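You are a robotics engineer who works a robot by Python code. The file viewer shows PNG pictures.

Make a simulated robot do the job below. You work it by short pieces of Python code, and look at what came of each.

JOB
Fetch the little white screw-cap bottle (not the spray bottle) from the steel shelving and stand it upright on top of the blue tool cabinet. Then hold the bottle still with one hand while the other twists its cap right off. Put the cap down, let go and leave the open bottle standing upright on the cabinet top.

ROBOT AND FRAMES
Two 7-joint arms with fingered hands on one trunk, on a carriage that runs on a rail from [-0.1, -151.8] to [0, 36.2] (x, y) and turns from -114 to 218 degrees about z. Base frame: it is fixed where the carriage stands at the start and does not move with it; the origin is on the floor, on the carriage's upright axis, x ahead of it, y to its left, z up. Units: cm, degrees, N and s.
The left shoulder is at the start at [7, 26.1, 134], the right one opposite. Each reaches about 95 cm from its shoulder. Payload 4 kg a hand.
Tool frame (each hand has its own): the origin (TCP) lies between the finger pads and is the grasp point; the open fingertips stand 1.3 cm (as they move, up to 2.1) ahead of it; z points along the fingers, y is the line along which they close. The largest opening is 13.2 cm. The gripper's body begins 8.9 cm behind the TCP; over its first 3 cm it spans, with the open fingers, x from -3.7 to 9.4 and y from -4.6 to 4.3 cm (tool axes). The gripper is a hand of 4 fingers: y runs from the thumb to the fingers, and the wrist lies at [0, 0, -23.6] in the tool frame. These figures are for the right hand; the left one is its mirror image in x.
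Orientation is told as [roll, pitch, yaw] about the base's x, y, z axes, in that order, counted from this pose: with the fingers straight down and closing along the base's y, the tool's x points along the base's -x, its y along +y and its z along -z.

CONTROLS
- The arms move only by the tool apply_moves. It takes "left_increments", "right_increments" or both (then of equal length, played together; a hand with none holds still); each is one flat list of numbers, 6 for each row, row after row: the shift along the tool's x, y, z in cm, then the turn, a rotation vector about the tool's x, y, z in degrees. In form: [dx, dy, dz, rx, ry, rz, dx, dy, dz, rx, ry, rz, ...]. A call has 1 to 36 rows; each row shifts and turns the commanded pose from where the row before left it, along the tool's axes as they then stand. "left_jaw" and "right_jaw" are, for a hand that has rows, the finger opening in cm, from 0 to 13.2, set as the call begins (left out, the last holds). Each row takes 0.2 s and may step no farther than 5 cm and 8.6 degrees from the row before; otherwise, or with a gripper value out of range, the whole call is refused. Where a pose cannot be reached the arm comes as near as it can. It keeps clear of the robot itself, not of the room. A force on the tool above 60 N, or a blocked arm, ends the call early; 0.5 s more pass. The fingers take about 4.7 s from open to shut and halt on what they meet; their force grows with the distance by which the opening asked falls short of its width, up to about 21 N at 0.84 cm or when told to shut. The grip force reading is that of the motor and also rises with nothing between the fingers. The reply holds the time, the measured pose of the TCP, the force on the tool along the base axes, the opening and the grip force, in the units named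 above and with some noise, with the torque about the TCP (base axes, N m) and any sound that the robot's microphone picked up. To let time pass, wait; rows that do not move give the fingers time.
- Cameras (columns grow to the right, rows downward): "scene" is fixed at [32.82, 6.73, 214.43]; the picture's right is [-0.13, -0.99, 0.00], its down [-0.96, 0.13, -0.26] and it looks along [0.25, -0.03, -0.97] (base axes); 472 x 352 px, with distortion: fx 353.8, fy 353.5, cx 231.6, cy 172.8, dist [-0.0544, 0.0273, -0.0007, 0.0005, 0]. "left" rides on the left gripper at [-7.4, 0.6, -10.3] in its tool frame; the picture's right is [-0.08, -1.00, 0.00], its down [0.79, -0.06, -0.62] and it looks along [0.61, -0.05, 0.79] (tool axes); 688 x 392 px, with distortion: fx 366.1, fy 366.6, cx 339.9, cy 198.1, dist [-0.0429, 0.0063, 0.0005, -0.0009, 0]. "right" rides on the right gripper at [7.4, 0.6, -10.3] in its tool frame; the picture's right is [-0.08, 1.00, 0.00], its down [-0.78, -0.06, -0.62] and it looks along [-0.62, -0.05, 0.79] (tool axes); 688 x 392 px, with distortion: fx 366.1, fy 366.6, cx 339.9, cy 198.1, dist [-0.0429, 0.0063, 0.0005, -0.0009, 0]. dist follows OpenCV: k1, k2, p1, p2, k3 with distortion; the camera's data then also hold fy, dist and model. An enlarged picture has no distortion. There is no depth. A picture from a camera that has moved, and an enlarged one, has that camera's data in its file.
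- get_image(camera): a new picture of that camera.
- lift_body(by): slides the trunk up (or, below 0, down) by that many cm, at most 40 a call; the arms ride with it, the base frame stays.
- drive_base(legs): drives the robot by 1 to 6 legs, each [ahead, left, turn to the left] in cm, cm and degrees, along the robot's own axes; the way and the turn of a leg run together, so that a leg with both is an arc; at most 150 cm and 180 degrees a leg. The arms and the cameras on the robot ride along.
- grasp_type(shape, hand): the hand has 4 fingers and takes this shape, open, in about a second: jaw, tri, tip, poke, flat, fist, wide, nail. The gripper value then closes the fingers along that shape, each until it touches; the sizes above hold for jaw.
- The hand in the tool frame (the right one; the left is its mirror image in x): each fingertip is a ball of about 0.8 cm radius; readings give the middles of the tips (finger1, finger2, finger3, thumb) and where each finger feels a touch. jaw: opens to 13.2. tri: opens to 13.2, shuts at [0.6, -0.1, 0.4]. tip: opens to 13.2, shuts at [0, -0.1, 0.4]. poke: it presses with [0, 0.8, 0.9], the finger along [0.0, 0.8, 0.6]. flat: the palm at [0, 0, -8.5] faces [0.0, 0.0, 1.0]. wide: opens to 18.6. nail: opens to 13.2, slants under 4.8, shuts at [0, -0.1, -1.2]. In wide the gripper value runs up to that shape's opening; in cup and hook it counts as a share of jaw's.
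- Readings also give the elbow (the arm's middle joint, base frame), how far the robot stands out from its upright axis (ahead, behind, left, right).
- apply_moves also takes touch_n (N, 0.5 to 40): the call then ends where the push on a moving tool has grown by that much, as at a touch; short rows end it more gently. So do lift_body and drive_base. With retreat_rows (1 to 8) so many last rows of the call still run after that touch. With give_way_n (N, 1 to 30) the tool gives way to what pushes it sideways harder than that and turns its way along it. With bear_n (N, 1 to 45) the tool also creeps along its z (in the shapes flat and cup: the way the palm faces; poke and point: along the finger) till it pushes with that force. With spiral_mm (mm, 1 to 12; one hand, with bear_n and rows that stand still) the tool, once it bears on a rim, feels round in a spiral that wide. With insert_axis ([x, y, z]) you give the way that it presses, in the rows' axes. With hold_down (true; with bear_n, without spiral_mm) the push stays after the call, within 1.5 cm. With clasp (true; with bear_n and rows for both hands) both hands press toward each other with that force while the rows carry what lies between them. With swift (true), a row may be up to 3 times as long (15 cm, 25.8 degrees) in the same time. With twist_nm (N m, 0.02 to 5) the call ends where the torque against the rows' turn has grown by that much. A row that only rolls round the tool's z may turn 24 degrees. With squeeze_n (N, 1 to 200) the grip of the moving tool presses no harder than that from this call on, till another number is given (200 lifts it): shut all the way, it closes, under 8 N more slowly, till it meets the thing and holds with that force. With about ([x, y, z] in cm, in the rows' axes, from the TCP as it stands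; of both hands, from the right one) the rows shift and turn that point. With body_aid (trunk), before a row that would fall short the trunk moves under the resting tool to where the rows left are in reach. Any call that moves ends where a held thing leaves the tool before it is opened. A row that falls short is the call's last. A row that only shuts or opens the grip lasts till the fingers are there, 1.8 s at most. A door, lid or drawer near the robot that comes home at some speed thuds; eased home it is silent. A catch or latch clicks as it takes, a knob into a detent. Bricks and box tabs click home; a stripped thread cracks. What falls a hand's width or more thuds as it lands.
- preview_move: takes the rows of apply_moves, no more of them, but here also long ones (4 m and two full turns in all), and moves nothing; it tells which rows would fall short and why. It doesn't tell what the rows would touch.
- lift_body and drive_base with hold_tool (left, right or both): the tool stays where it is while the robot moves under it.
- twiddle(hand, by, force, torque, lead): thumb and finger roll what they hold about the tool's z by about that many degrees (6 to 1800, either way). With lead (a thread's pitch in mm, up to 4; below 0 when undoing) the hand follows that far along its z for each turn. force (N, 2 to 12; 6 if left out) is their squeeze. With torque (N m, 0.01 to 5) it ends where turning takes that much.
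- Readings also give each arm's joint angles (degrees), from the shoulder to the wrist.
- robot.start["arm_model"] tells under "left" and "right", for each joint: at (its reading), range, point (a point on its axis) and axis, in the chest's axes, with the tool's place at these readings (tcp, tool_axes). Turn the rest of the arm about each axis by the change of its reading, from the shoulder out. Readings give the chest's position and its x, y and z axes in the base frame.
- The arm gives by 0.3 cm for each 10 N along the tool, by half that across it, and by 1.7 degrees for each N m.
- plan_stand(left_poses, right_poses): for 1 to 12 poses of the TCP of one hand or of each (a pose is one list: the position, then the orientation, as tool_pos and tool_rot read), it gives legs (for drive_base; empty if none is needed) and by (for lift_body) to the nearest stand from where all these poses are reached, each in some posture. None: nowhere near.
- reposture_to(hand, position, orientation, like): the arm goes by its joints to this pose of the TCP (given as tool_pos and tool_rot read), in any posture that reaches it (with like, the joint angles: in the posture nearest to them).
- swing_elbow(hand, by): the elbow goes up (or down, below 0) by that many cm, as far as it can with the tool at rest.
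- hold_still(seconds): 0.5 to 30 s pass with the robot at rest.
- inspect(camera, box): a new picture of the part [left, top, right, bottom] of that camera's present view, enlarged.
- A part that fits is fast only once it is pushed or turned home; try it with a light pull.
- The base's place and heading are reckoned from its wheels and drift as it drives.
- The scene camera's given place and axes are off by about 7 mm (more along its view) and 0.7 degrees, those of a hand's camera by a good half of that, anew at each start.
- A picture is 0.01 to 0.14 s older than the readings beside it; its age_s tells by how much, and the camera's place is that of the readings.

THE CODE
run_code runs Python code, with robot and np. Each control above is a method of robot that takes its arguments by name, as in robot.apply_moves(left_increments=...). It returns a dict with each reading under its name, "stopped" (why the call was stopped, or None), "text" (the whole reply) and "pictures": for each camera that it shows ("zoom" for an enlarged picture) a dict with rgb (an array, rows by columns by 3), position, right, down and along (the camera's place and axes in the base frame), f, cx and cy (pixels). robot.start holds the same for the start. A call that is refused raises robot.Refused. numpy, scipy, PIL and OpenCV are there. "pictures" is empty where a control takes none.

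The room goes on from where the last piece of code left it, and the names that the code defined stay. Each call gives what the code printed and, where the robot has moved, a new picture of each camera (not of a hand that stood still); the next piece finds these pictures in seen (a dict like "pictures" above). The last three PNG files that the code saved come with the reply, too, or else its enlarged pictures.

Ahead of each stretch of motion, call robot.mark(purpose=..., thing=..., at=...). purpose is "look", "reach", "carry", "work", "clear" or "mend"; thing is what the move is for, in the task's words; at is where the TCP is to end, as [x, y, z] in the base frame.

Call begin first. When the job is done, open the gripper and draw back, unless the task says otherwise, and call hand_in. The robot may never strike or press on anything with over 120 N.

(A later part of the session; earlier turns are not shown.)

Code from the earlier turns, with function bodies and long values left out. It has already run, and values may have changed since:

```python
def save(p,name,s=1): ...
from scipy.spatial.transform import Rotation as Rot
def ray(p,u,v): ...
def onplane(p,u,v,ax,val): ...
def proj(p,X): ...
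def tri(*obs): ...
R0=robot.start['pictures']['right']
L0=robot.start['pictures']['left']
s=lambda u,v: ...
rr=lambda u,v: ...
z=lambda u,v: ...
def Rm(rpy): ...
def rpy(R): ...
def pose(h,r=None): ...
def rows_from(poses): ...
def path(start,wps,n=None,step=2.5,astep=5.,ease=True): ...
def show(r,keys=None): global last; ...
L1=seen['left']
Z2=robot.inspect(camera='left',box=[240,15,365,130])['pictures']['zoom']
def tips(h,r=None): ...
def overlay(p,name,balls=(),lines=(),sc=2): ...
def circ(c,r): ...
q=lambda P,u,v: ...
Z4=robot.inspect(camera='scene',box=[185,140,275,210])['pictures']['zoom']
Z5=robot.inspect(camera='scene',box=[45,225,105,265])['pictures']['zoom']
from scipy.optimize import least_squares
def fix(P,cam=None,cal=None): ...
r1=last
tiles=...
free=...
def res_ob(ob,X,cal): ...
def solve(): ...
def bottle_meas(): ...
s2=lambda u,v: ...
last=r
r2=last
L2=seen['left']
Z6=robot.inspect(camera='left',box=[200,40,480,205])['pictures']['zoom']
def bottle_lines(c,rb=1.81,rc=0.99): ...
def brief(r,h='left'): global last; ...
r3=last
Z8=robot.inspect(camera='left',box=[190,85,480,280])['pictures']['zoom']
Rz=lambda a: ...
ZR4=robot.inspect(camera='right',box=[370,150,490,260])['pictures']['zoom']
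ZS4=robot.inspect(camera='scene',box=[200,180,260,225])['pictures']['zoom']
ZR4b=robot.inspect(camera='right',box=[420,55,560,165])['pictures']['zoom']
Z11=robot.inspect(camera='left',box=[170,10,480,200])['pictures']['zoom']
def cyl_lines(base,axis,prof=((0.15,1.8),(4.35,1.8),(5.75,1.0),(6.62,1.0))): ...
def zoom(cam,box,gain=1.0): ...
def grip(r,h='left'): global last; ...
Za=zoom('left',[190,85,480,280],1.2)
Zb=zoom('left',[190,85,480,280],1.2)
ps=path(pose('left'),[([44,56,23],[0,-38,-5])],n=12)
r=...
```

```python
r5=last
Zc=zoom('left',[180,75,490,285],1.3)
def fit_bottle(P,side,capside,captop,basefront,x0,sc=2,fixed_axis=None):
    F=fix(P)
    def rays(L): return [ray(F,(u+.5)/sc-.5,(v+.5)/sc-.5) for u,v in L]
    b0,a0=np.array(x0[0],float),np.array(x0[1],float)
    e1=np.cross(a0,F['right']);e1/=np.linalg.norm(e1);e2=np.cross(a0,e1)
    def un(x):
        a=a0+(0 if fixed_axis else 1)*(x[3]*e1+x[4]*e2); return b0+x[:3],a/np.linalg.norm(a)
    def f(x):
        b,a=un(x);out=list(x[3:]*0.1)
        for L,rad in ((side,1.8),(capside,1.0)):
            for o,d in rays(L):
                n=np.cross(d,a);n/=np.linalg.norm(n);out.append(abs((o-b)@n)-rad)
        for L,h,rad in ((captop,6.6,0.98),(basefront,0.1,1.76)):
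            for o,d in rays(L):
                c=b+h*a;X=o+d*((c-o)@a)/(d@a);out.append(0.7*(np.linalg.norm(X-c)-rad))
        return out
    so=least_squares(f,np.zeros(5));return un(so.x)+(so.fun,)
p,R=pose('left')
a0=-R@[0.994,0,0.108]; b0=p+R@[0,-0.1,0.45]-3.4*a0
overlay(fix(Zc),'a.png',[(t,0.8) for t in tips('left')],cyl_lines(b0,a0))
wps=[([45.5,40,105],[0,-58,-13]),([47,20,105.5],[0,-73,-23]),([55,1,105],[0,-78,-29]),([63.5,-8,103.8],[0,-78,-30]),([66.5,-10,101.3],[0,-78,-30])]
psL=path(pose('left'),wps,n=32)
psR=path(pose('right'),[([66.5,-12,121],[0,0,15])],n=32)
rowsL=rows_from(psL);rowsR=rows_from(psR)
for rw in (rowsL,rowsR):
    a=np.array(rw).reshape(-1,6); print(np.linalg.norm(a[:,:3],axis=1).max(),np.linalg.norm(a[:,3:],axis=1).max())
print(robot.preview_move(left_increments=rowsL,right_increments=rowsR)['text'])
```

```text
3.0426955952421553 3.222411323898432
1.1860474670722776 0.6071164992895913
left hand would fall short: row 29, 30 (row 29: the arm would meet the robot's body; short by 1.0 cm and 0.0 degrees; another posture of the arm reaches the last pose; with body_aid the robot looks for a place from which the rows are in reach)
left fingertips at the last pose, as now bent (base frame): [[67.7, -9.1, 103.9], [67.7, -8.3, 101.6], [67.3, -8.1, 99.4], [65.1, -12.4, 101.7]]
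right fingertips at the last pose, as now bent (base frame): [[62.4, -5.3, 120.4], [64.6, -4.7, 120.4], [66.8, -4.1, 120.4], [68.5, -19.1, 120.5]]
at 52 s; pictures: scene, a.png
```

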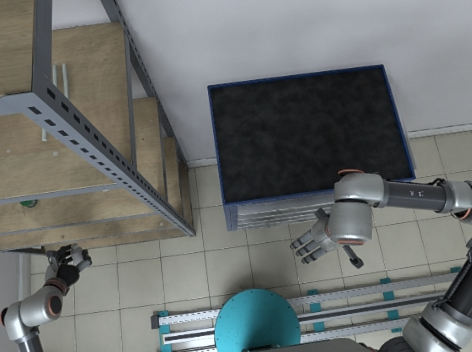

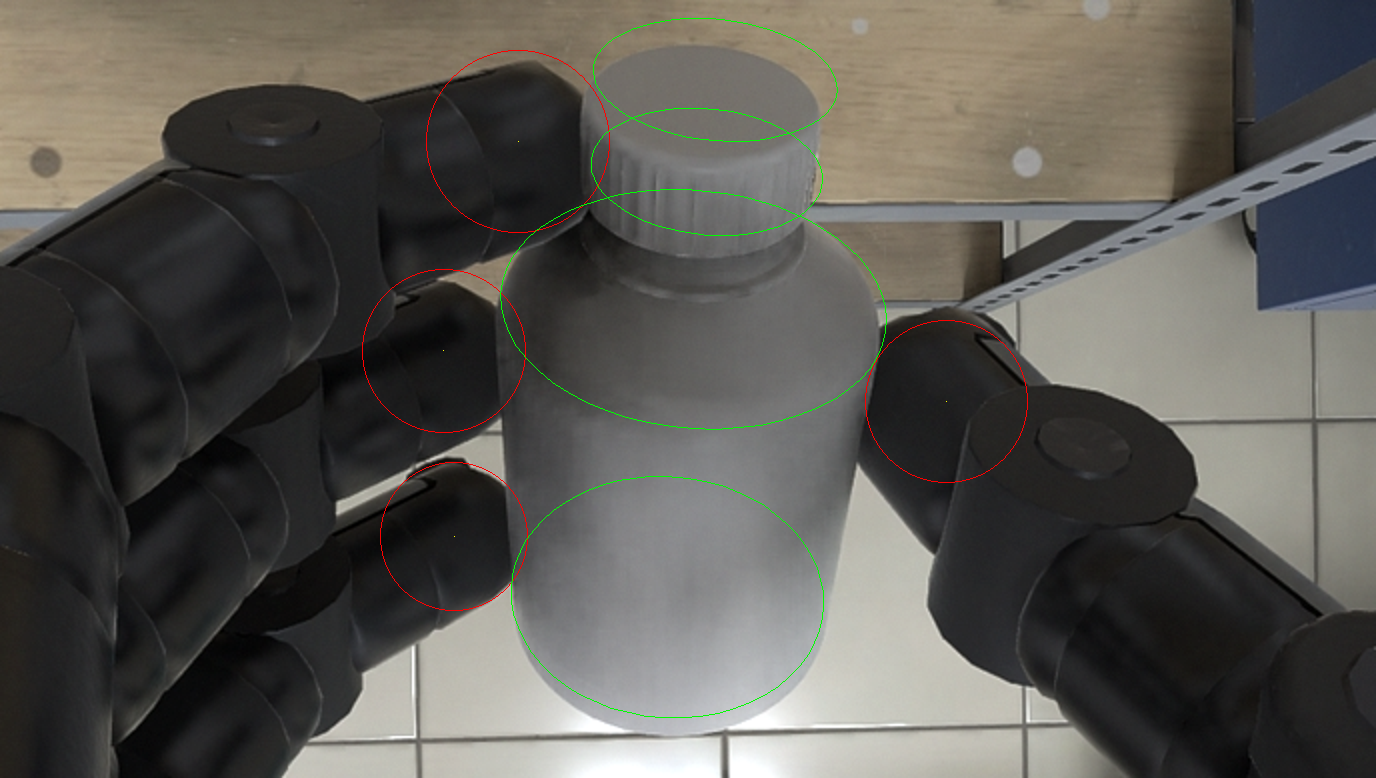

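```python
b,a,e=fit_bottle(Zc,[(499,330),(504,470),(512,600),(879,350),(857,480),(828,630)],[(581,120),(820,130)],[(695,45),(620,65),(780,66),(700,165)],[(670,735),(570,703),(770,707)],(b0,a0))
p,R=pose('left');bt=R.T@(b-p);at=R.T@a;print(bt,at,e)
for x,y,yaw in [(66,-7,-32),(66,-5,-30),(65.5,-8,-38),(66,-3,-28),(64.5,-10,-44)]:
    wps=[([45.5,40,105],[0,-58,-13]),([47,22,105.5],[0,-73,yaw*0.75]),([55,y+11,105],[0,-78,yaw+1]),([x-3,y+2,103.8],[0,-78,yaw]),([x,y,101.3],[0,-78,yaw])]
    psL=path(pose('left'),wps,n=32)+[(np.array([x,y,99.3]),Rm([0,-78,yaw]))]
    print(x,y,yaw,robot.preview_move(left_increments=rows_from(psL))['text'][:150])
```

```text
[ 3.59 -0.15  0.74] [-0.99  0.02 -0.1 ] [ 0.    0.   -0.02  0.02  0.02 -0.    0.02  0.02  0.01 -0.02  0.02 -0.05 -0.01 -0.01 -0.01 -0.   -0.02]
66 -7 -32 every row is in reach
left fingertips at the last pose, as now bent (base frame): [[67.3, -6.2, 101.9], [67.3, -5.4, 99.6], [66.9, -5.1, 97.4], [64.5,
66 -5 -30 every row is in reach
left fingertips at the last pose, as now bent (base frame): [[67.3, -4.2, 101.8], [67.2, -3.3, 99.6], [66.8, -3.1, 97.3], [64.6,
65.5 -8 -38 every row is in reach
left fingertips at the last pose, as now bent (base frame): [[66.9, -7.4, 101.8], [67.0, -6.5, 99.6], [66.6, -6.3, 97.3], [63.8,
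66 -3 -28 every row is in reach
left fingertips at the last pose, as now bent (base frame): [[67.2, -2.1, 101.8], [67.2, -1.3, 99.5], [66.8, -1.1, 97.3], [64.7,
64.5 -10 -44 every row is in reach
left fingertips at the last pose, as now bent (base frame): [[65.9, -9.6, 101.8], [66.1, -8.8, 99.6], [65.7, -8.4, 97.3], [62.5,
at 52 s; pictures: scene
```

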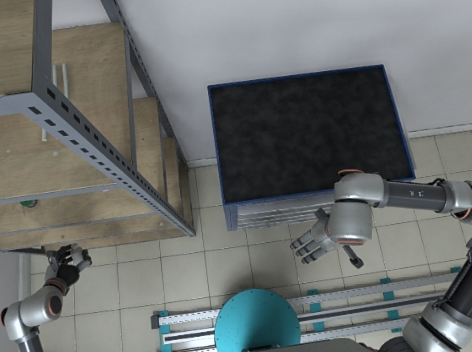

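```python
x,y,yaw=65.5,-7,-37
wps=[([45.5,40,105],[0,-58,-13]),([47,22,105.5],[0,-73,yaw*0.75]),([55,y+11,105],[0,-78,yaw+1]),([x-3,y+2,103.8],[0,-78,yaw]),([x,y,101.3],[0,-78,yaw])]
psL=path(pose('left'),wps,n=32)
psR=path(pose('right'),[([65.5,-9,121],[0,0,15])],n=32)
rowsL=rows_from(psL);rowsR=rows_from(psR)
pv=robot.preview_move(left_increments=rowsL,right_increments=rowsR); print(pv['text'][:200])
if pv['text'].startswith('every row'):
    robot.mark(purpose='carry',thing='little white screw-cap bottle',at=[x,y,99.6])
    r=robot.apply_moves(left_increments=rowsL,right_increments=rowsR); brief(r,'both')
```

```text
every row is in reach
left fingertips at the last pose, as now bent (base frame): [[66.8, -6.4, 103.8], [66.9, -5.5, 101.6], [66.5, -5.3, 99.3], [63.8, -9.3, 101.6]]
right fingertips at the last pose,
stopped None t 59.4
  left_tool_pos [65.08, -7.11, 101.68]
  left_tool_rot [-0.7, -78.6, -36.4]
  left_ft_force [-0.6, 0.4, -0.3]
  left_ft_torque [-0.01, -0.03, 0.0]
  left_gripper_width 3.05
  left_gripper_force 5.2
  left_shape jaw
  left_fingertips [[-2.31, 1.56, 0.5], [-0.01, 2.31, 0.56], [2.34, 2.28, 0.47], [0.01, -2.65, 0.28]]
  left_touch [[-2.3, 0.85, 0.32], [0.02, 1.75, 0.49], [2.3, 1.6, 0.58], [0.06, -1.72, 0.29]]
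  left_joint angles [13.9, -1.9, -21.3, 89.3, -144.0, 28.7, -122.3]
  left_elbow [18.77, 23.84, 98.69]
  right_tool_pos [65.57, -8.77, 120.9]
  right_tool_rot [0.2, 0.3, 15.0]
  right_ft_force [-0.1, 0.3, 1.1]
  right_ft_torque [0.03, 0.01, -0.02]
  right_gripper_width 13.19
  right_gripper_force 0.1
  right_shape jaw
  right_fingertips [[2.23, 7.36, 0.46], [-0.05, 7.44, 0.53], [-2.26, 7.42, 0.5], [0.06, -7.53, 0.4]]
  right_joint angles [104.4, 15.4, -100.8, 57.0, -74.4, 92.0, 115.6]
  right_elbow [42.82, -32.96, 142.36]
  left joints allow a turn about the tool's z of [90.0, -20.0]
  right joints allow a turn about the tool's z of [60.0, -280.0]
at 59 s; pictures: scene, right, left
```

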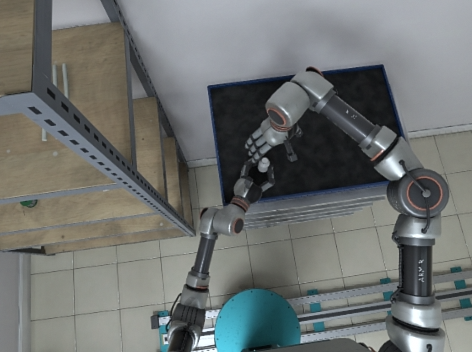

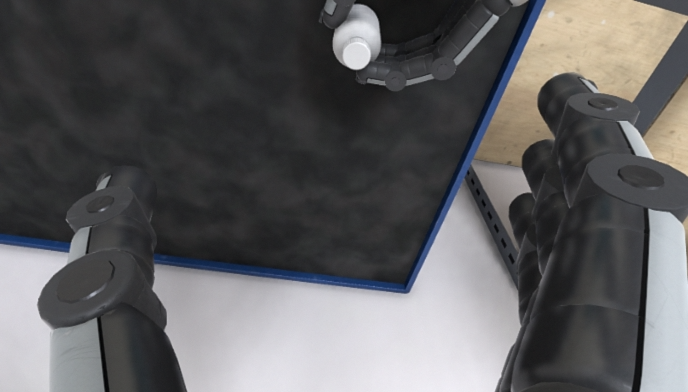

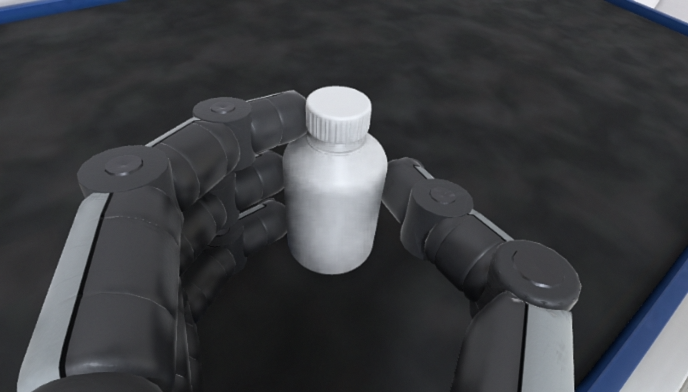

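```python
def vrows(h,ds,rot=None):
    p,R=pose(h); out=[]
    for d in ds: out+=list(R.T@np.array(d if np.ndim(d) else [0,0,d],float))+[0,0,0]
    return [float(v) for v in out]
r=robot.apply_moves(left_increments=vrows('left',[-0.5,-0.4,-0.3,-0.2]+[-0.12]*12),touch_n=2.0); grip(r)
Zd=zoom('left',[180,75,490,285],1.0)
p,R=pose('left')
overlay(fix(Zd),'a.png',[(t,0.8) for t in tips('left')],cyl_lines(p+R@bt,R@at)); print(p+R@bt,R@at)
Ze=zoom('scene',[190,140,300,250],1.0); save(Ze,'b.png',2)
```

```text
62.2 stopped in row 12 (left hand): the force on the tool changed by as much as was asked; the commanded pose now lies on the row's line, as far along as the tool got [65.07, -6.9, 99.68] [-0.7, -78.6, -36.4] w 3.05 F 5.3 
   tips [[-2.31, 1.56, 0.5], [-0.01, 2.31, 0.56], [2.34, 2.28, 0.47], [0.01, -2.65, 0.28]] 
   touch [[-2.23, 0.94, 0.3], [0.02, 1.71, 0.5], [2.3, 1.55, 0.54], [0.03, -1.8, 0.26]] 
   force [0.4, -0.2, 1.7] [0.01, -0.01, 0.01] None
[64.99 -7.04 96.01] [ 0.09 -0.04  0.99]
at 62 s; pictures: scene, left, a.png, b.png
```

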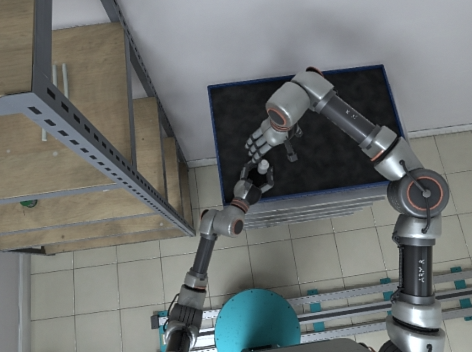

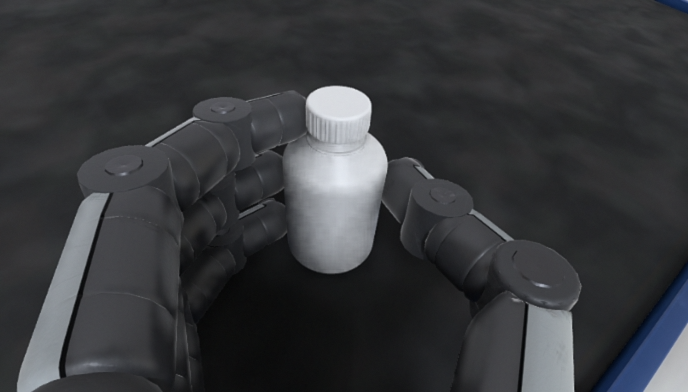

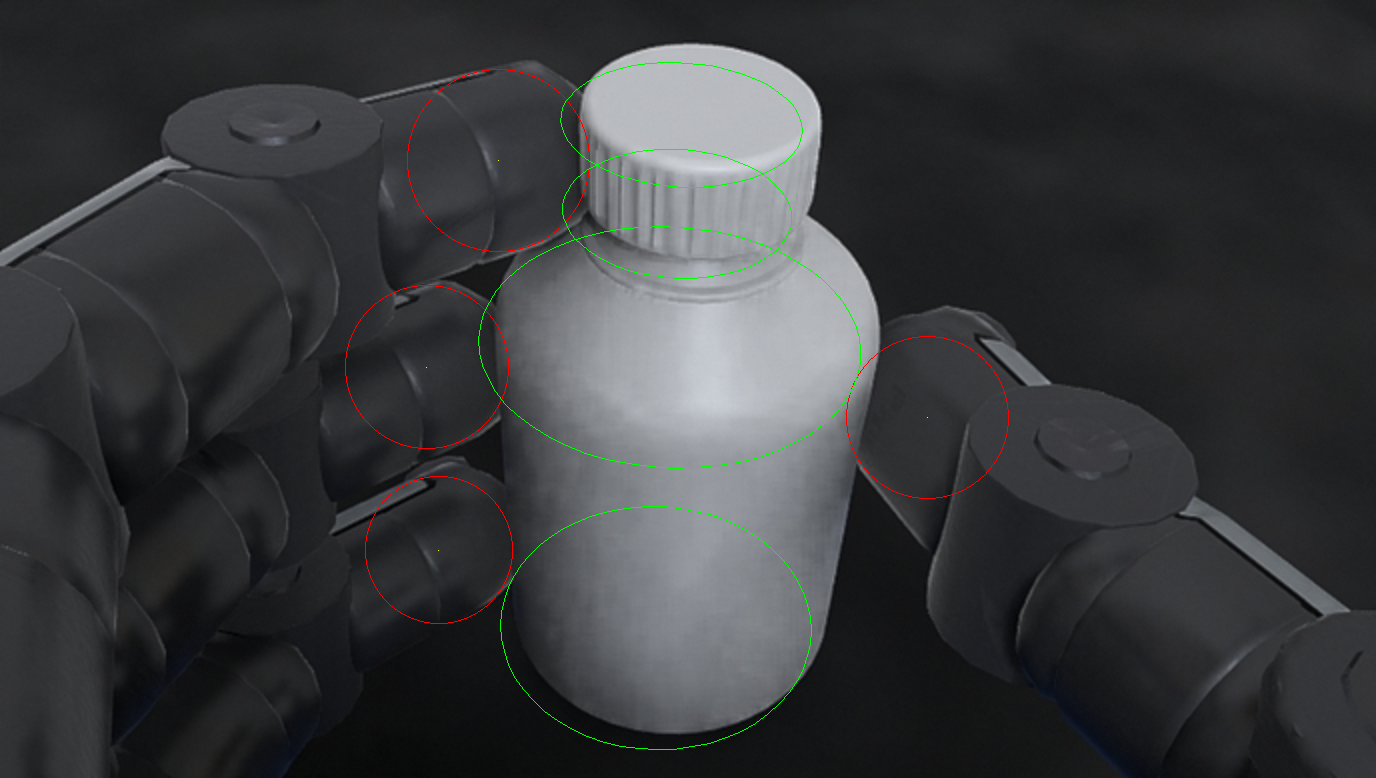

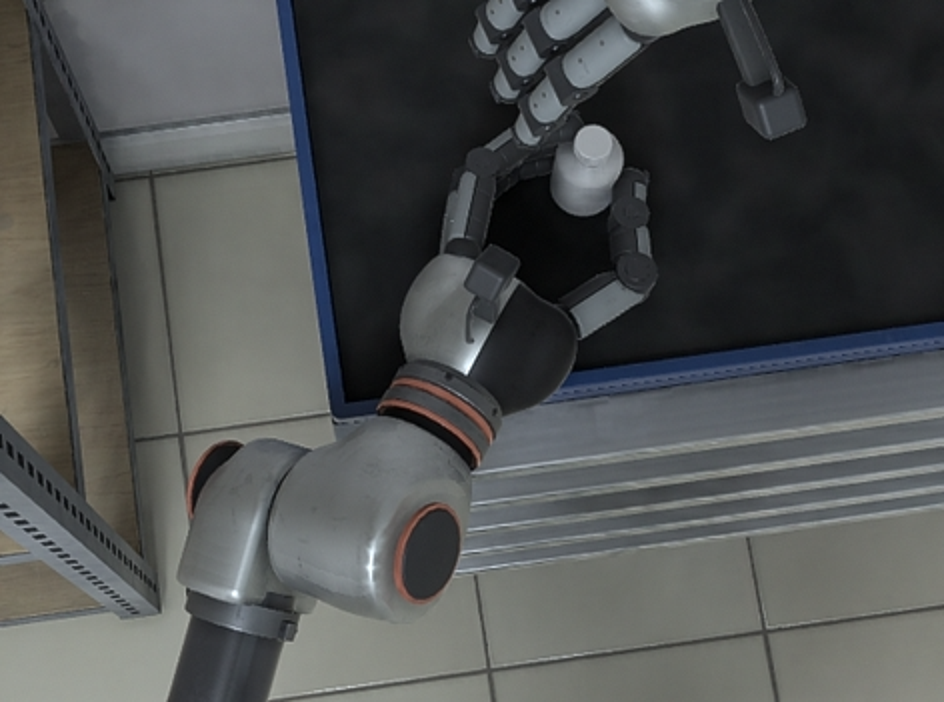

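```python
robot.mark(purpose='reach',thing='little white screw-cap bottle (hold it below the cap)',at=[65.1,-7,99.7])
r=robot.apply_moves(left_increments=[0]*6,left_jaw=4.6); grip(r)
r=robot.grasp_type(shape='tip',hand='left'); grip(r)
# pictures in the tool frame (free of pose noise)
MNT={}
for h,prs in (('left',[(L0,robot.start),(L1,r1),(L2,r2),(Z8,r3),(Zc,r5),(Z2,r1),(Z6,r2)]),('right',[(R0,robot.start)])):
    ps_=[];As=[]
    for P,rr_ in prs:
        p,R=pose(h,rr_);ps_.append(R.T@(P['position']-p));As.append(R.T@np.stack([P['right'],P['down'],P['along']],1))
    print(h,np.array(ps_)); MNT[h]=(np.mean(ps_,0),Rot.from_matrix(As).mean().as_matrix()); print(np.round(MNT[h][1]*1000))
Zf=zoom('left',[180,75,490,285],1.0); save(Zf,'a.png',2)
Zg=zoom('right',[280,0,440,100],1.0); save(Zg,'b.png',2)
Zh=zoom('scene',[235,145,295,190],1.0); save(Zh,'c.png',2)
```

```text
63.5 None [65.09, -6.9, 99.64] [-0.8, -78.7, -36.2] w 4.55 F 0.1 
   tips [[-2.31, 2.99, 0.53], [0.03, 3.1, 0.5], [2.27, 3.01, 0.54], [0.03, -3.18, 0.45]] 
   touch None 
   force [0.05, 0.01, 0.38] [0.01, 0.0, 0.02] None
64.5 None [65.09, -6.9, 99.65] [-0.8, -78.6, -36.3] w 12.65 F 0.0 
   tips [[-2.3, 9.62, -0.6], [-0.05, 7.21, 0.63], [2.35, 9.63, -0.69], [-0.04, -7.09, 0.51]] 
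   touch None 
   force [0.0, 0.2, -0.1] [0.01, 0.03, 0.03] None
left [[ -7.32   0.61 -10.14]
 [ -7.33   0.66 -10.3 ]
 [ -7.52   0.48 -10.37]
 [ -7.42   0.54 -10.28]
 [ -7.23   0.69 -10.29]
 [ -7.33   0.66 -10.3 ]
 [ -7.52   0.48 -10.37]]
[[ -77.  785.  614.]
 [-997.  -60.  -49.]
 [  -1. -616.  788.]]
right [[  7.42   0.6  -10.41]]
[[ -79. -784. -616.]
 [ 997.  -62.  -48.]
 [  -0. -618.  787.]]
at 64 s; pictures: scene, left, a.png, b.png, c.png
```

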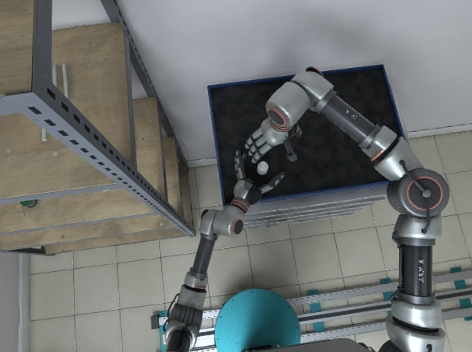

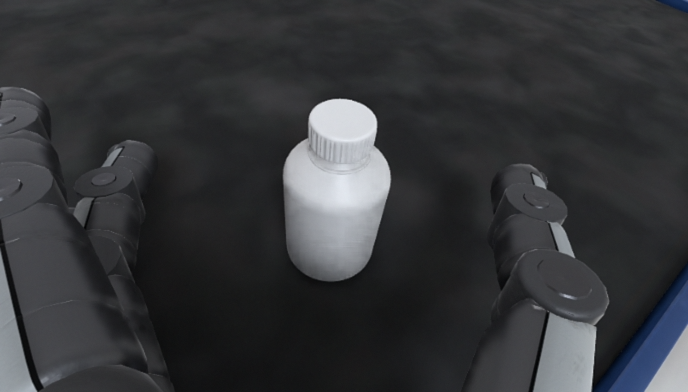

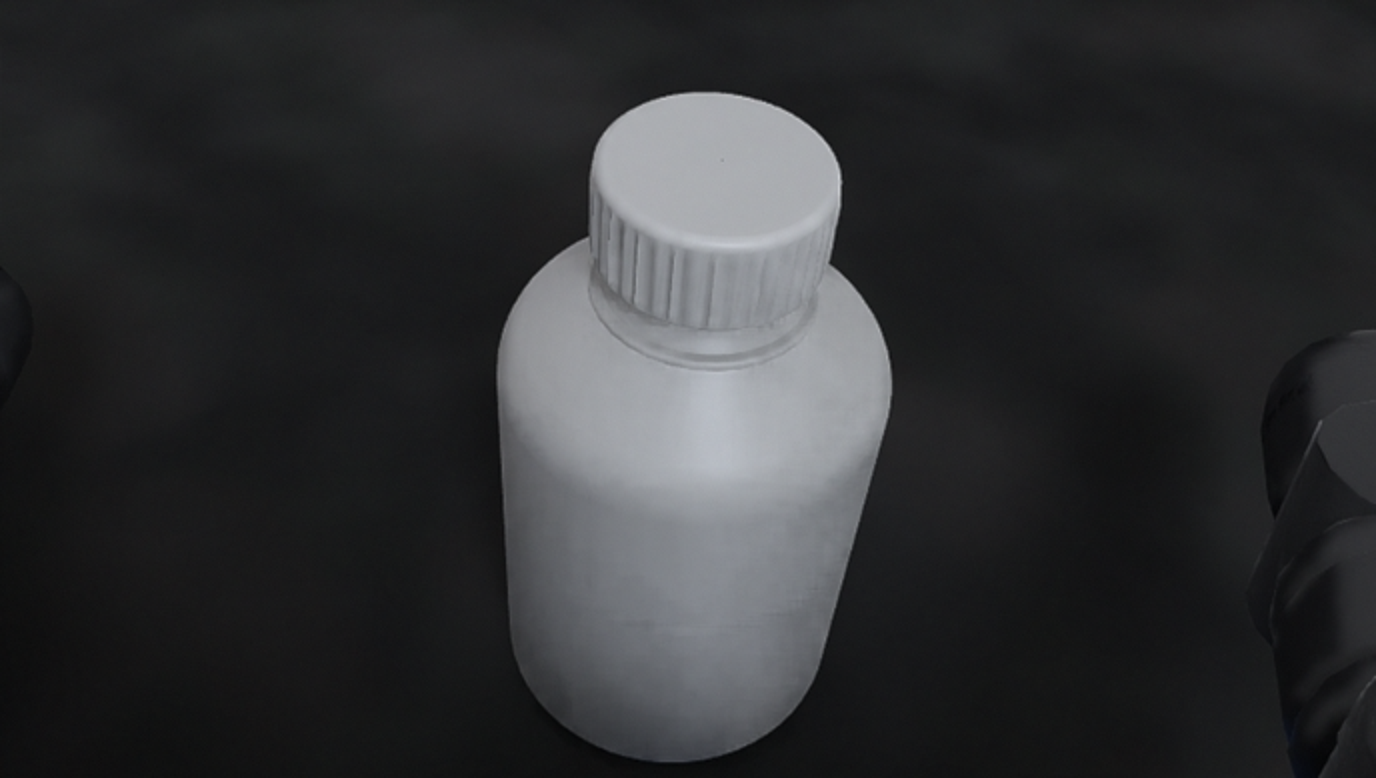

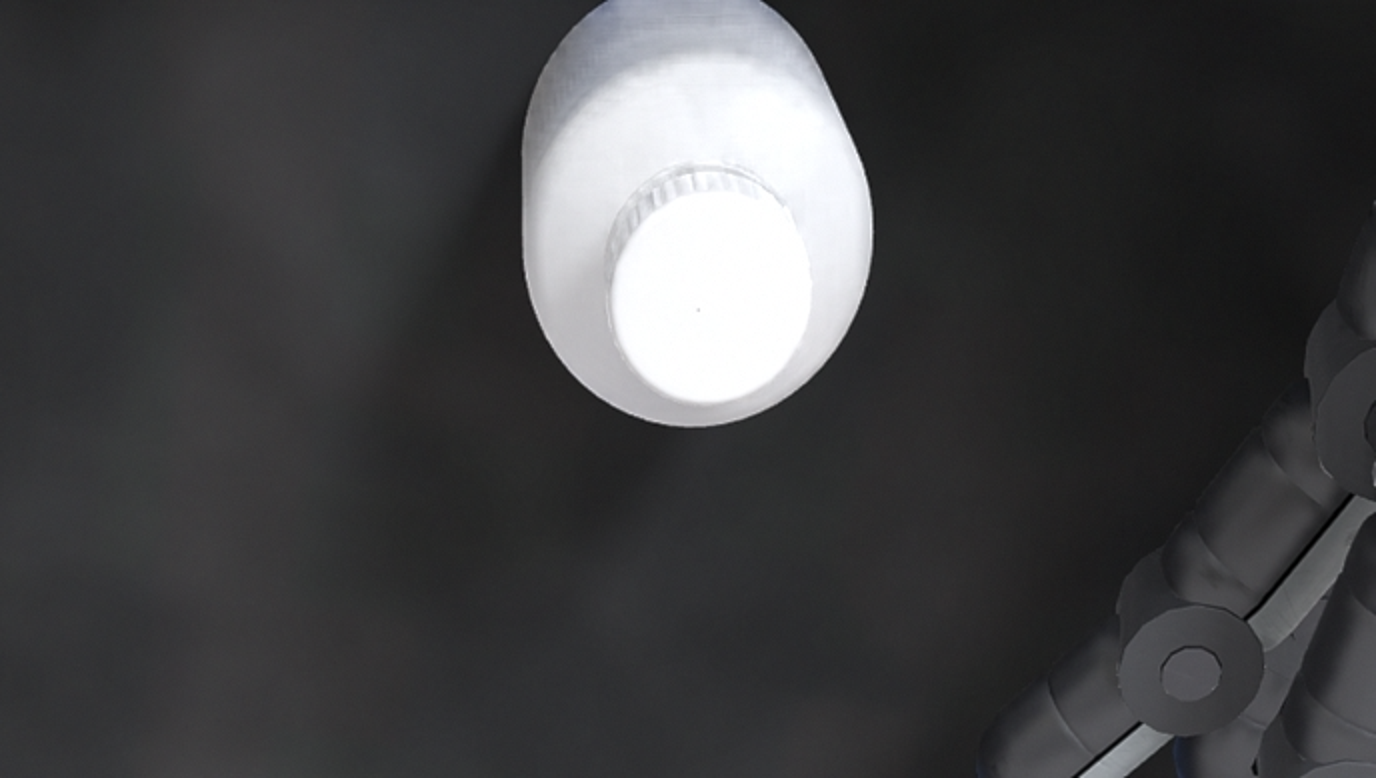

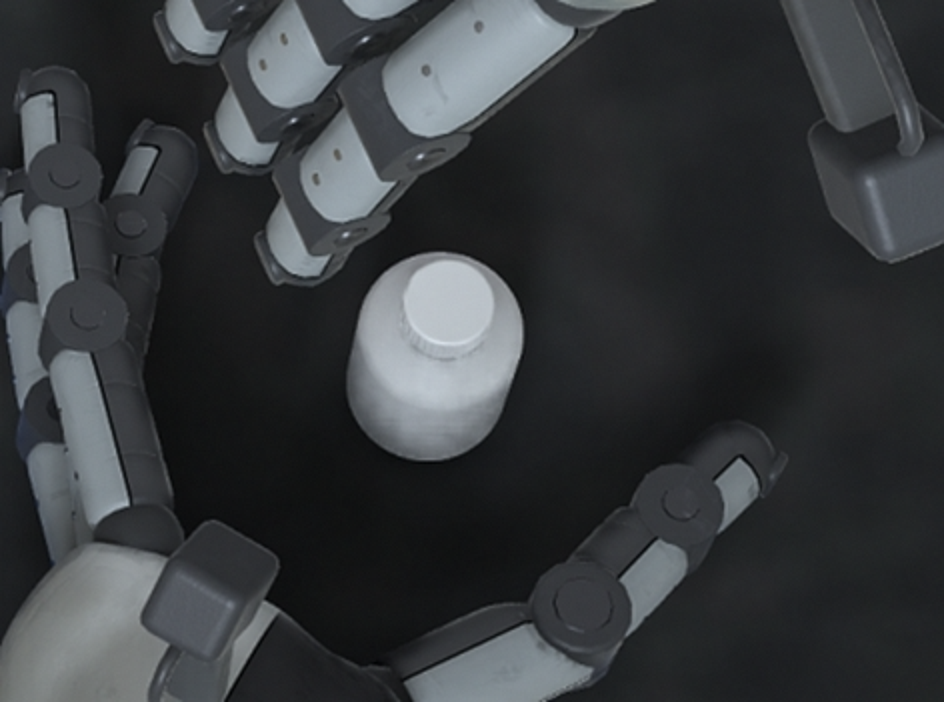

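```python
MNT['left']=(np.array([-7.4,0.6,-10.3]),MNT['left'][1]); MNT['right']=(np.array([7.4,0.6,-10.3]),MNT['right'][1])
def intool(P):
    Q=dict(P); Q['position']=MNT[P['cam']][0]; Q['right'],Q['down'],Q['along']=MNT[P['cam']][1].T; return Q
known=[]
for P,T,uvs,sg in [(Z5,tips('left',r1),[(188,242),(241,281),(293,318),(708,222)],0.15),(Z4,tips('right',r1),[(213,527),(204,445),(194,364),(759,373)],0.18),
   (intool(L1),np.array(r1['left_fingertips']),[(377,215),(398,336),(417,432),(928,374)],0.08),(intool(R0),np.array(robot.start['right_fingertips']),[(1135,200),(1094,324),(1062,427),(258,380)],0.1),(intool(L0),np.array(robot.start['left_fingertips']),[(208,208),(250,328),(283,428),(1066,385)],0.1)]:
    for X,uv in zip(T,uvs): known.append((q(P,*uv),X,sg))
free['cap2']=[q(Zf,716,169),q(Zg,711,297),q(Zh,451,302)]
free['cap']=free['cap'][:2]+[q(Z6,675,110)]
free['corner']=[q(ZR4,772,459),q(ZS4,395,363),q(R0,722,5)]
tiles+=[(q(Z11,94,696),1,2),(q(Z11,1227,716),1,1),(q(ZR4b,706,51),1,1)]
pts=solve()
p,R=pose('left'); up=R.T@[0,0,1]
b,a,e=fit_bottle(intool(Zf),[(498,385),(504,520),(511,640),(890,400),(862,520),(828,650)],[(590,190),(841,200)],[(706,92),(630,115),(800,124),(712,250)],[(672,763),(570,728),(770,732)],(bt,up),fixed_axis=True)
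print('now',b,a,'at x=0',b+a*(b[0]/-a[0]),e); bnow=b; print('world',p+R@b,p+R@(b+6.6*a))
p3,R3=pose('left',r3)
b,a,e=fit_bottle(intool(Z8),[(463,350),(474,480),(486,610),(881,350),(852,480),(820,620)],[(557,140),(824,150)],[(682,42),(600,68),(775,72),(690,215)],[(655,738),(550,703),(760,703)],(bt,R3.T@[0,0,1]))
print('failed grasp',b,a,'at x=0',b+a*(b[0]/-a[0]),e)
b,a,e=fit_bottle(intool(Zc),[(499,330),(504,470),(512,600),(879,350),(857,480),(828,630)],[(581,120),(820,130)],[(695,45),(620,65),(780,66),(700,165)],[(670,735),(570,703),(770,707)],(bt,at))
print('jaw grasp',b,a,'at x=0',b+a*(b[0]/-a[0]))
```

```text
{'scene': array([-0.95, -0.33, -0.85,  0.39, -0.18,  0.32]), 'left': array([ 0.3 , -0.09, -0.13, -0.14, -0.  , -0.13]), 'right': array([0.12, 0.01, 0.15, 0.23, 0.02, 0.11])} [19.15 23.51 26.29 -0.  ] cost 12.863577787411762 195 1.575878958222519
cap [ 63.36  58.13 101.41] [0.21 0.06 0.15] [0.04, 0.02, 0.03]
wire [59.82 76.15 96.74] [0.25 0.28 0.27] [0.01, 0.03]
cabFL [99.39  8.04 97.13] [0.47 0.14 0.47] [0.12, 0.04]
cap2 [ 64.82  -6.96 102.7 ] [0.1  0.08 0.13] [0.01, 0.02, 0.02]
corner [54.7   7.51 96.78] [0.1  0.11 0.25] [0.08, 0.05, 0.05]
now [ 3.6  -0.14  0.64] [-0.98 -0.   -0.2 ] at x=0 [ 0.   -0.15 -0.09] [-0.    0.   -0.    0.01  0.01 -0.03  0.01  0.03 -0.   -0.    0.03 -0.02 -0.02 -0.    0.   -0.01 -0.  ]
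world [64.93 -6.97 95.99] [ 64.93  -6.97 102.59]
failed grasp [3.56 0.04 1.2 ] [-0.97  0.   -0.24] at x=0 [0.   0.05 0.31] [ 0.    0.    0.01  0.02  0.02 -0.03  0.01  0.04 -0.01  0.01  0.02 -0.03 -0.02 -0.01 -0.01 -0.02 -0.01]
jaw grasp [ 3.53 -0.16  0.82] [-1.    0.02 -0.1 ] at x=0 [ 0.   -0.09  0.47]
at 64 s; pictures: none, as the robot has not moved
```

```python
p,R=pose('left'); fwd=R[:,2].copy(); fwd[2]=0; fwd/=np.linalg.norm(fwd)
dL=-0.62*fwd-0.1*R[:,1]
n=18
rowsL=vrows('left',[dL/6]*6+[0]*(n-6))
ps=path(pose('right'),[([65.2,-7.8,115],[0,0,10]),([64.9,-7.0,105.5],[0,0,5])],n=n,step=2.5,astep=1.5)
rowsR=rows_from(ps)
pv=robot.preview_move(left_increments=rowsL,right_increments=rowsR); print(pv['text'][:300])
ex=rows_from([ps[-1],(np.array([64.9,-7,102.7]),ps[-1][1])])+[0,0,0,0,0,-28]*10
pv2=robot.preview_move(left_increments=rowsL+[0]*66,right_increments=rowsR+ex); print(pv2['text'][:400])
```

```text
every row is in reach
left fingertips at the last pose, as now bent (base frame): [[70.2, 0.9, 102.0], [69.3, -1.4, 99.5], [69.4, 1.5, 97.5], [60.6, -12.7, 99.5]]
right fingertips at the last pose, as now bent (base frame): [[61.8, 0.0, 105.0], [64.1, 0.2, 105.0], [66.4, 0.4, 105.0], [65.4, -14.6, 1
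every row is in reach
left fingertips at the last pose, as now bent (base frame): [[70.2, 0.9, 102.0], [69.3, -1.4, 99.5], [69.4, 1.5, 97.5], [60.6, -12.7, 99.5]]
right fingertips at the last pose, as now bent (base frame): [[71.3, -3.0, 102.2], [71.9, -5.2, 102.2], [72.5, -7.5, 102.2], [57.5, -9.1, 102.3]]
at 64 s; pictures: scene
```

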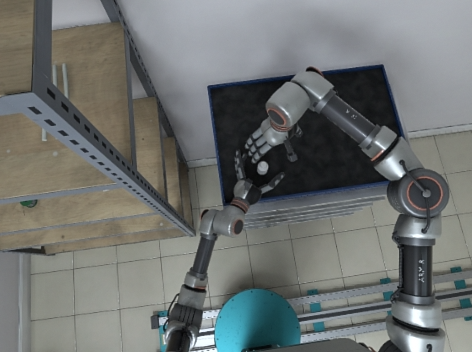

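```python
robot.mark(purpose='reach',thing='bottle (left hand) and its cap (right hand)',at=[64.9,-7.0,102.7])
r=robot.apply_moves(left_increments=rowsL,right_increments=rowsR,left_jaw=4.4,right_jaw=3.6); grip(r); grip(r,'right')
if r['stopped'] is None:
    r=robot.apply_moves(left_increments=[0]*6*5,left_jaw=0,squeeze_n=6); grip(r)
Zi=zoom('left',[180,45,490,285],1.0); overlay(fix(Zi),'a.png',[(t,0.8) for t in tips('right')])
Zj=zoom('right',[210,70,470,260],1.0); overlay(fix(intool(Zj)),'b.png',[(np.array(t),0.8) for t in last['right_fingertips']],[circ([0,0,2.9],1.0)])
```

```text
68.5 None [64.66, -6.91, 99.72] [-0.8, -78.6, -36.3] w 4.44 F 0.0 
   tips [[-2.26, 9.89, -0.84], [-0.06, 2.99, 0.53], [2.3, 9.99, -1.05], [0.04, -3.2, 0.39]] 
   touch None 
   force [-0.3, 0.0, 0.3] [0.01, 0.04, -0.02] None
68.5 None [64.84, -7.22, 105.26] [0.1, -0.2, 5.1] w 3.6 F 0.1 
   tips [[2.33, 2.62, 0.46], [0.01, 2.55, 0.43], [-2.32, 2.58, 0.52], [0.0, -2.83, 0.34]] 
   touch None 
   force [0.0, 0.7, -0.3] [0.03, 0.03, 0.03] None
70.7 None [64.66, -6.91, 99.72] [-0.8, -78.5, -36.3] w 3.07 F 6.1 
   tips [[-2.3, 8.26, 0.2], [0.0, 2.26, 0.46], [2.3, 8.33, 0.24], [-0.04, -2.47, 0.34]] 
   touch [None, [-0.02, 1.64, 0.6], None, [0.06, -1.77, 0.27]] 
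   force [-0.06, -0.12, -0.05] [-0.01, 0.01, 0.0] None
at 71 s; pictures: scene, right, left, a.png, b.png
```

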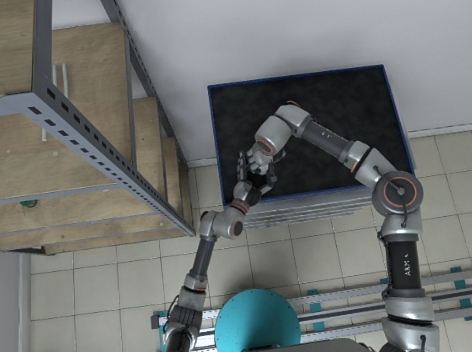

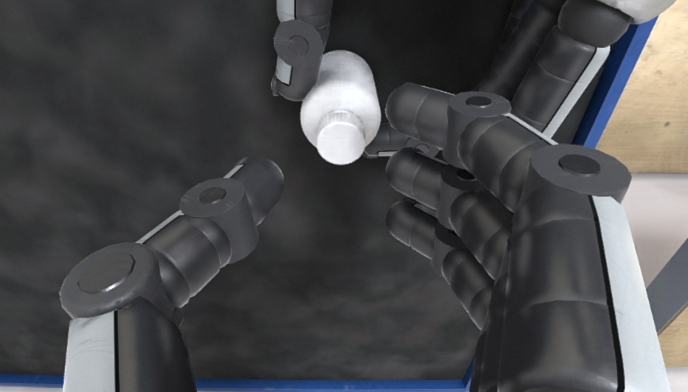

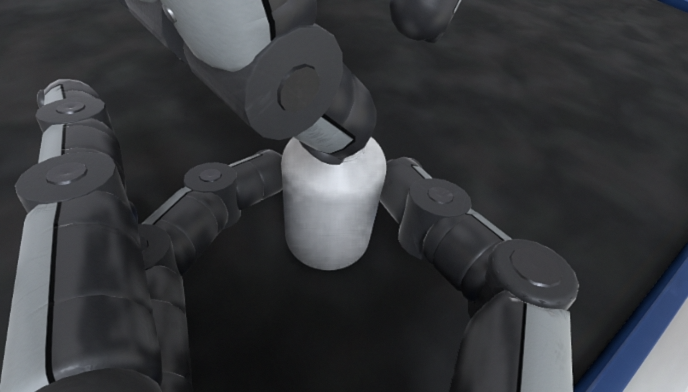

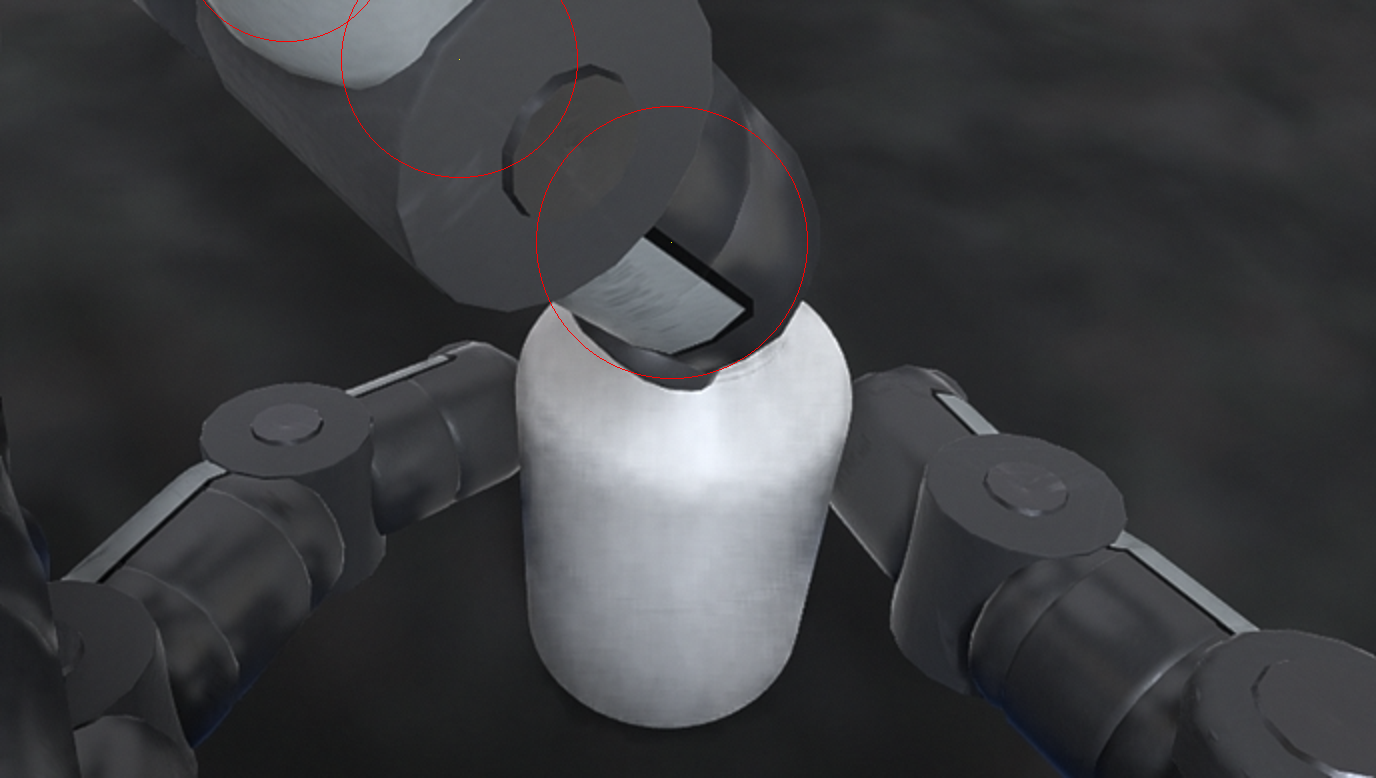

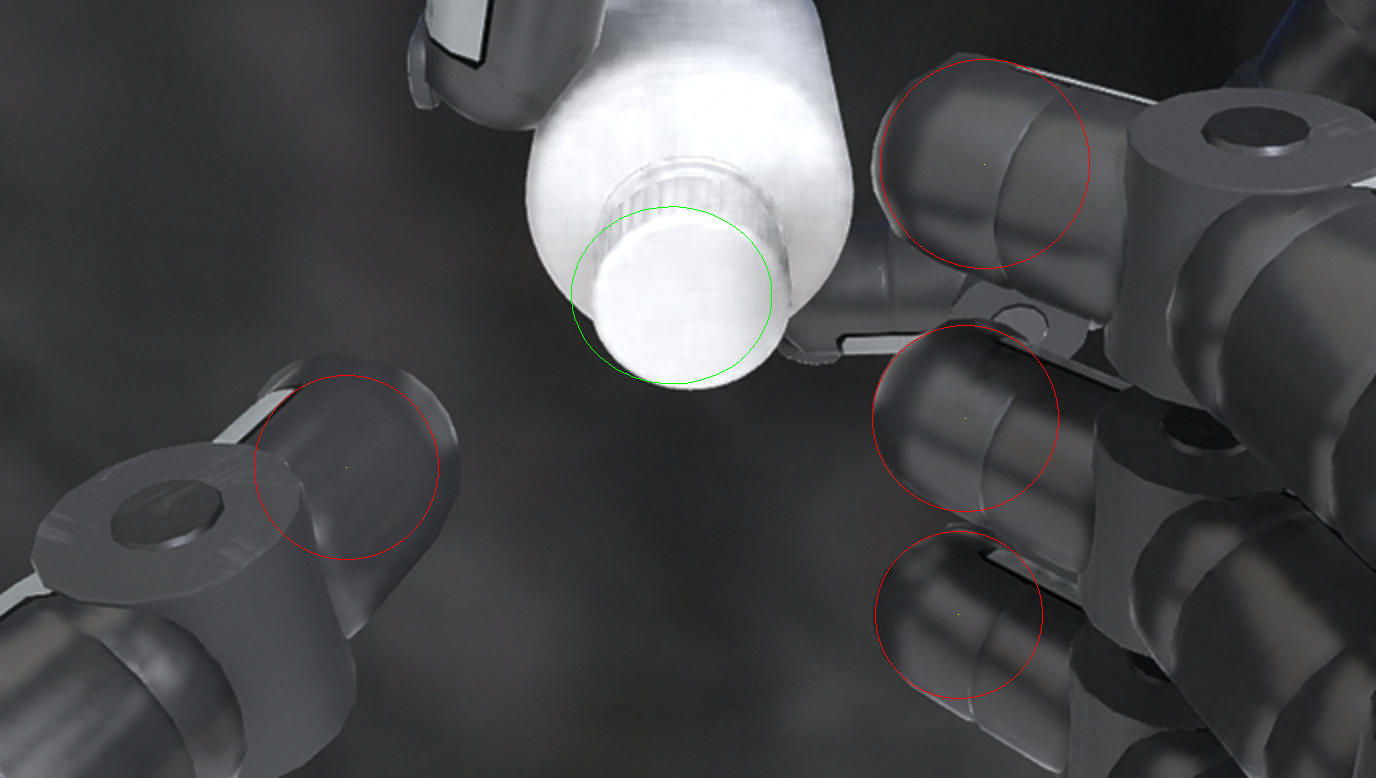

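```python
pl,Rl=pose('left');pr,Rr=pose('right')
b,a,e=fit_bottle(intool(Zi),[(517,390),(521,500),(528,620),(851,410),(830,510),(800,630)],[],[],[(668,728),(575,697),(755,700)],(bnow,Rl.T@[0,0,1]),fixed_axis=True)
print('left: at x=0',b+a*(b[0]/-a[0]),e,'world',pl+Rl@b)
F=fix(intool(Zj))
for zz in (2.5,2.7,2.9): 
    c=onplane(*q(F,691,303),2,zz); print(zz,c,pr+Rr@c,np.linalg.norm(onplane(*q(F,594,300),2,zz)-onplane(*q(F,790,300),2,zz)))
print(Zj['position']-Rr@MNT['right'][0],pr, Zi['position']-Rl@MNT['left'][0],pl)
```

```text
left: at x=0 [ 0.   -0.03  0.38] [ 0.    0.   -0.02  0.01  0.01 -0.03  0.01  0.02 -0.   -0.    0.  ] world [64.94 -7.16 96.12]
2.5 [0.16 0.2  2.5 ] [ 64.67  -7.03 102.78] 1.8986564323131079
2.7 [0.05 0.2  2.7 ] [ 64.78  -7.02 102.58] 1.9285954209896754
2.9 [-0.06  0.19  2.9 ] [ 64.89  -7.02 102.38] 1.958534409666243
[ 64.76  -7.23 105.53] [ 64.84  -7.22 105.28] [64.54 -6.87 99.62] [64.66 -6.91 99.72]
at 71 s; pictures: none, as the robot has not moved
```

```python
r=robot.apply_moves(right_increments=[0,0.07,0.7,0,0,0]*3+[0,0,0.35,0,0,0,0,0,0.2,0,0,0],right_jaw=3.0,touch_n=3); grip(r); grip(r,'right')
def views():
    global Zi,Zj
    Zi=zoom('left',[180,45,490,285],1.0); save(Zi,'a.png',2)
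    Zj=zoom('right',[210,70,470,260],0.9); overlay(fix(intool(Zj)),'b.png',[],[circ([0,0,0.15],0.98)])
views()
```

```text
72.2 None [64.67, -6.91, 99.72] [-0.8, -78.7, -36.3] w 3.07 F 6.1 
   tips [[-2.29, 8.41, 0.17], [0.0, 2.26, 0.46], [2.3, 8.33, 0.24], [-0.04, -2.47, 0.34]] 
   touch [None, [-0.01, 1.72, 0.59], None, [0.09, -1.73, 0.28]] 
   force [-0.1, -0.2, -0.1] [-0.02, -0.02, 0.0] None
72.2 None [64.73, -6.92, 102.82] [0.1, -0.2, 5.1] w 3.0 F 0.1 
   tips [[2.26, 2.28, 0.48], [-0.03, 2.27, 0.48], [-2.36, 2.33, 0.51], [0.04, -2.49, 0.23]] 
   touch None 
   force [0.8, -0.3, 0.7] [0.0, 0.03, 0.0] None
at 72 s; pictures: scene, right, a.png, b.png
```

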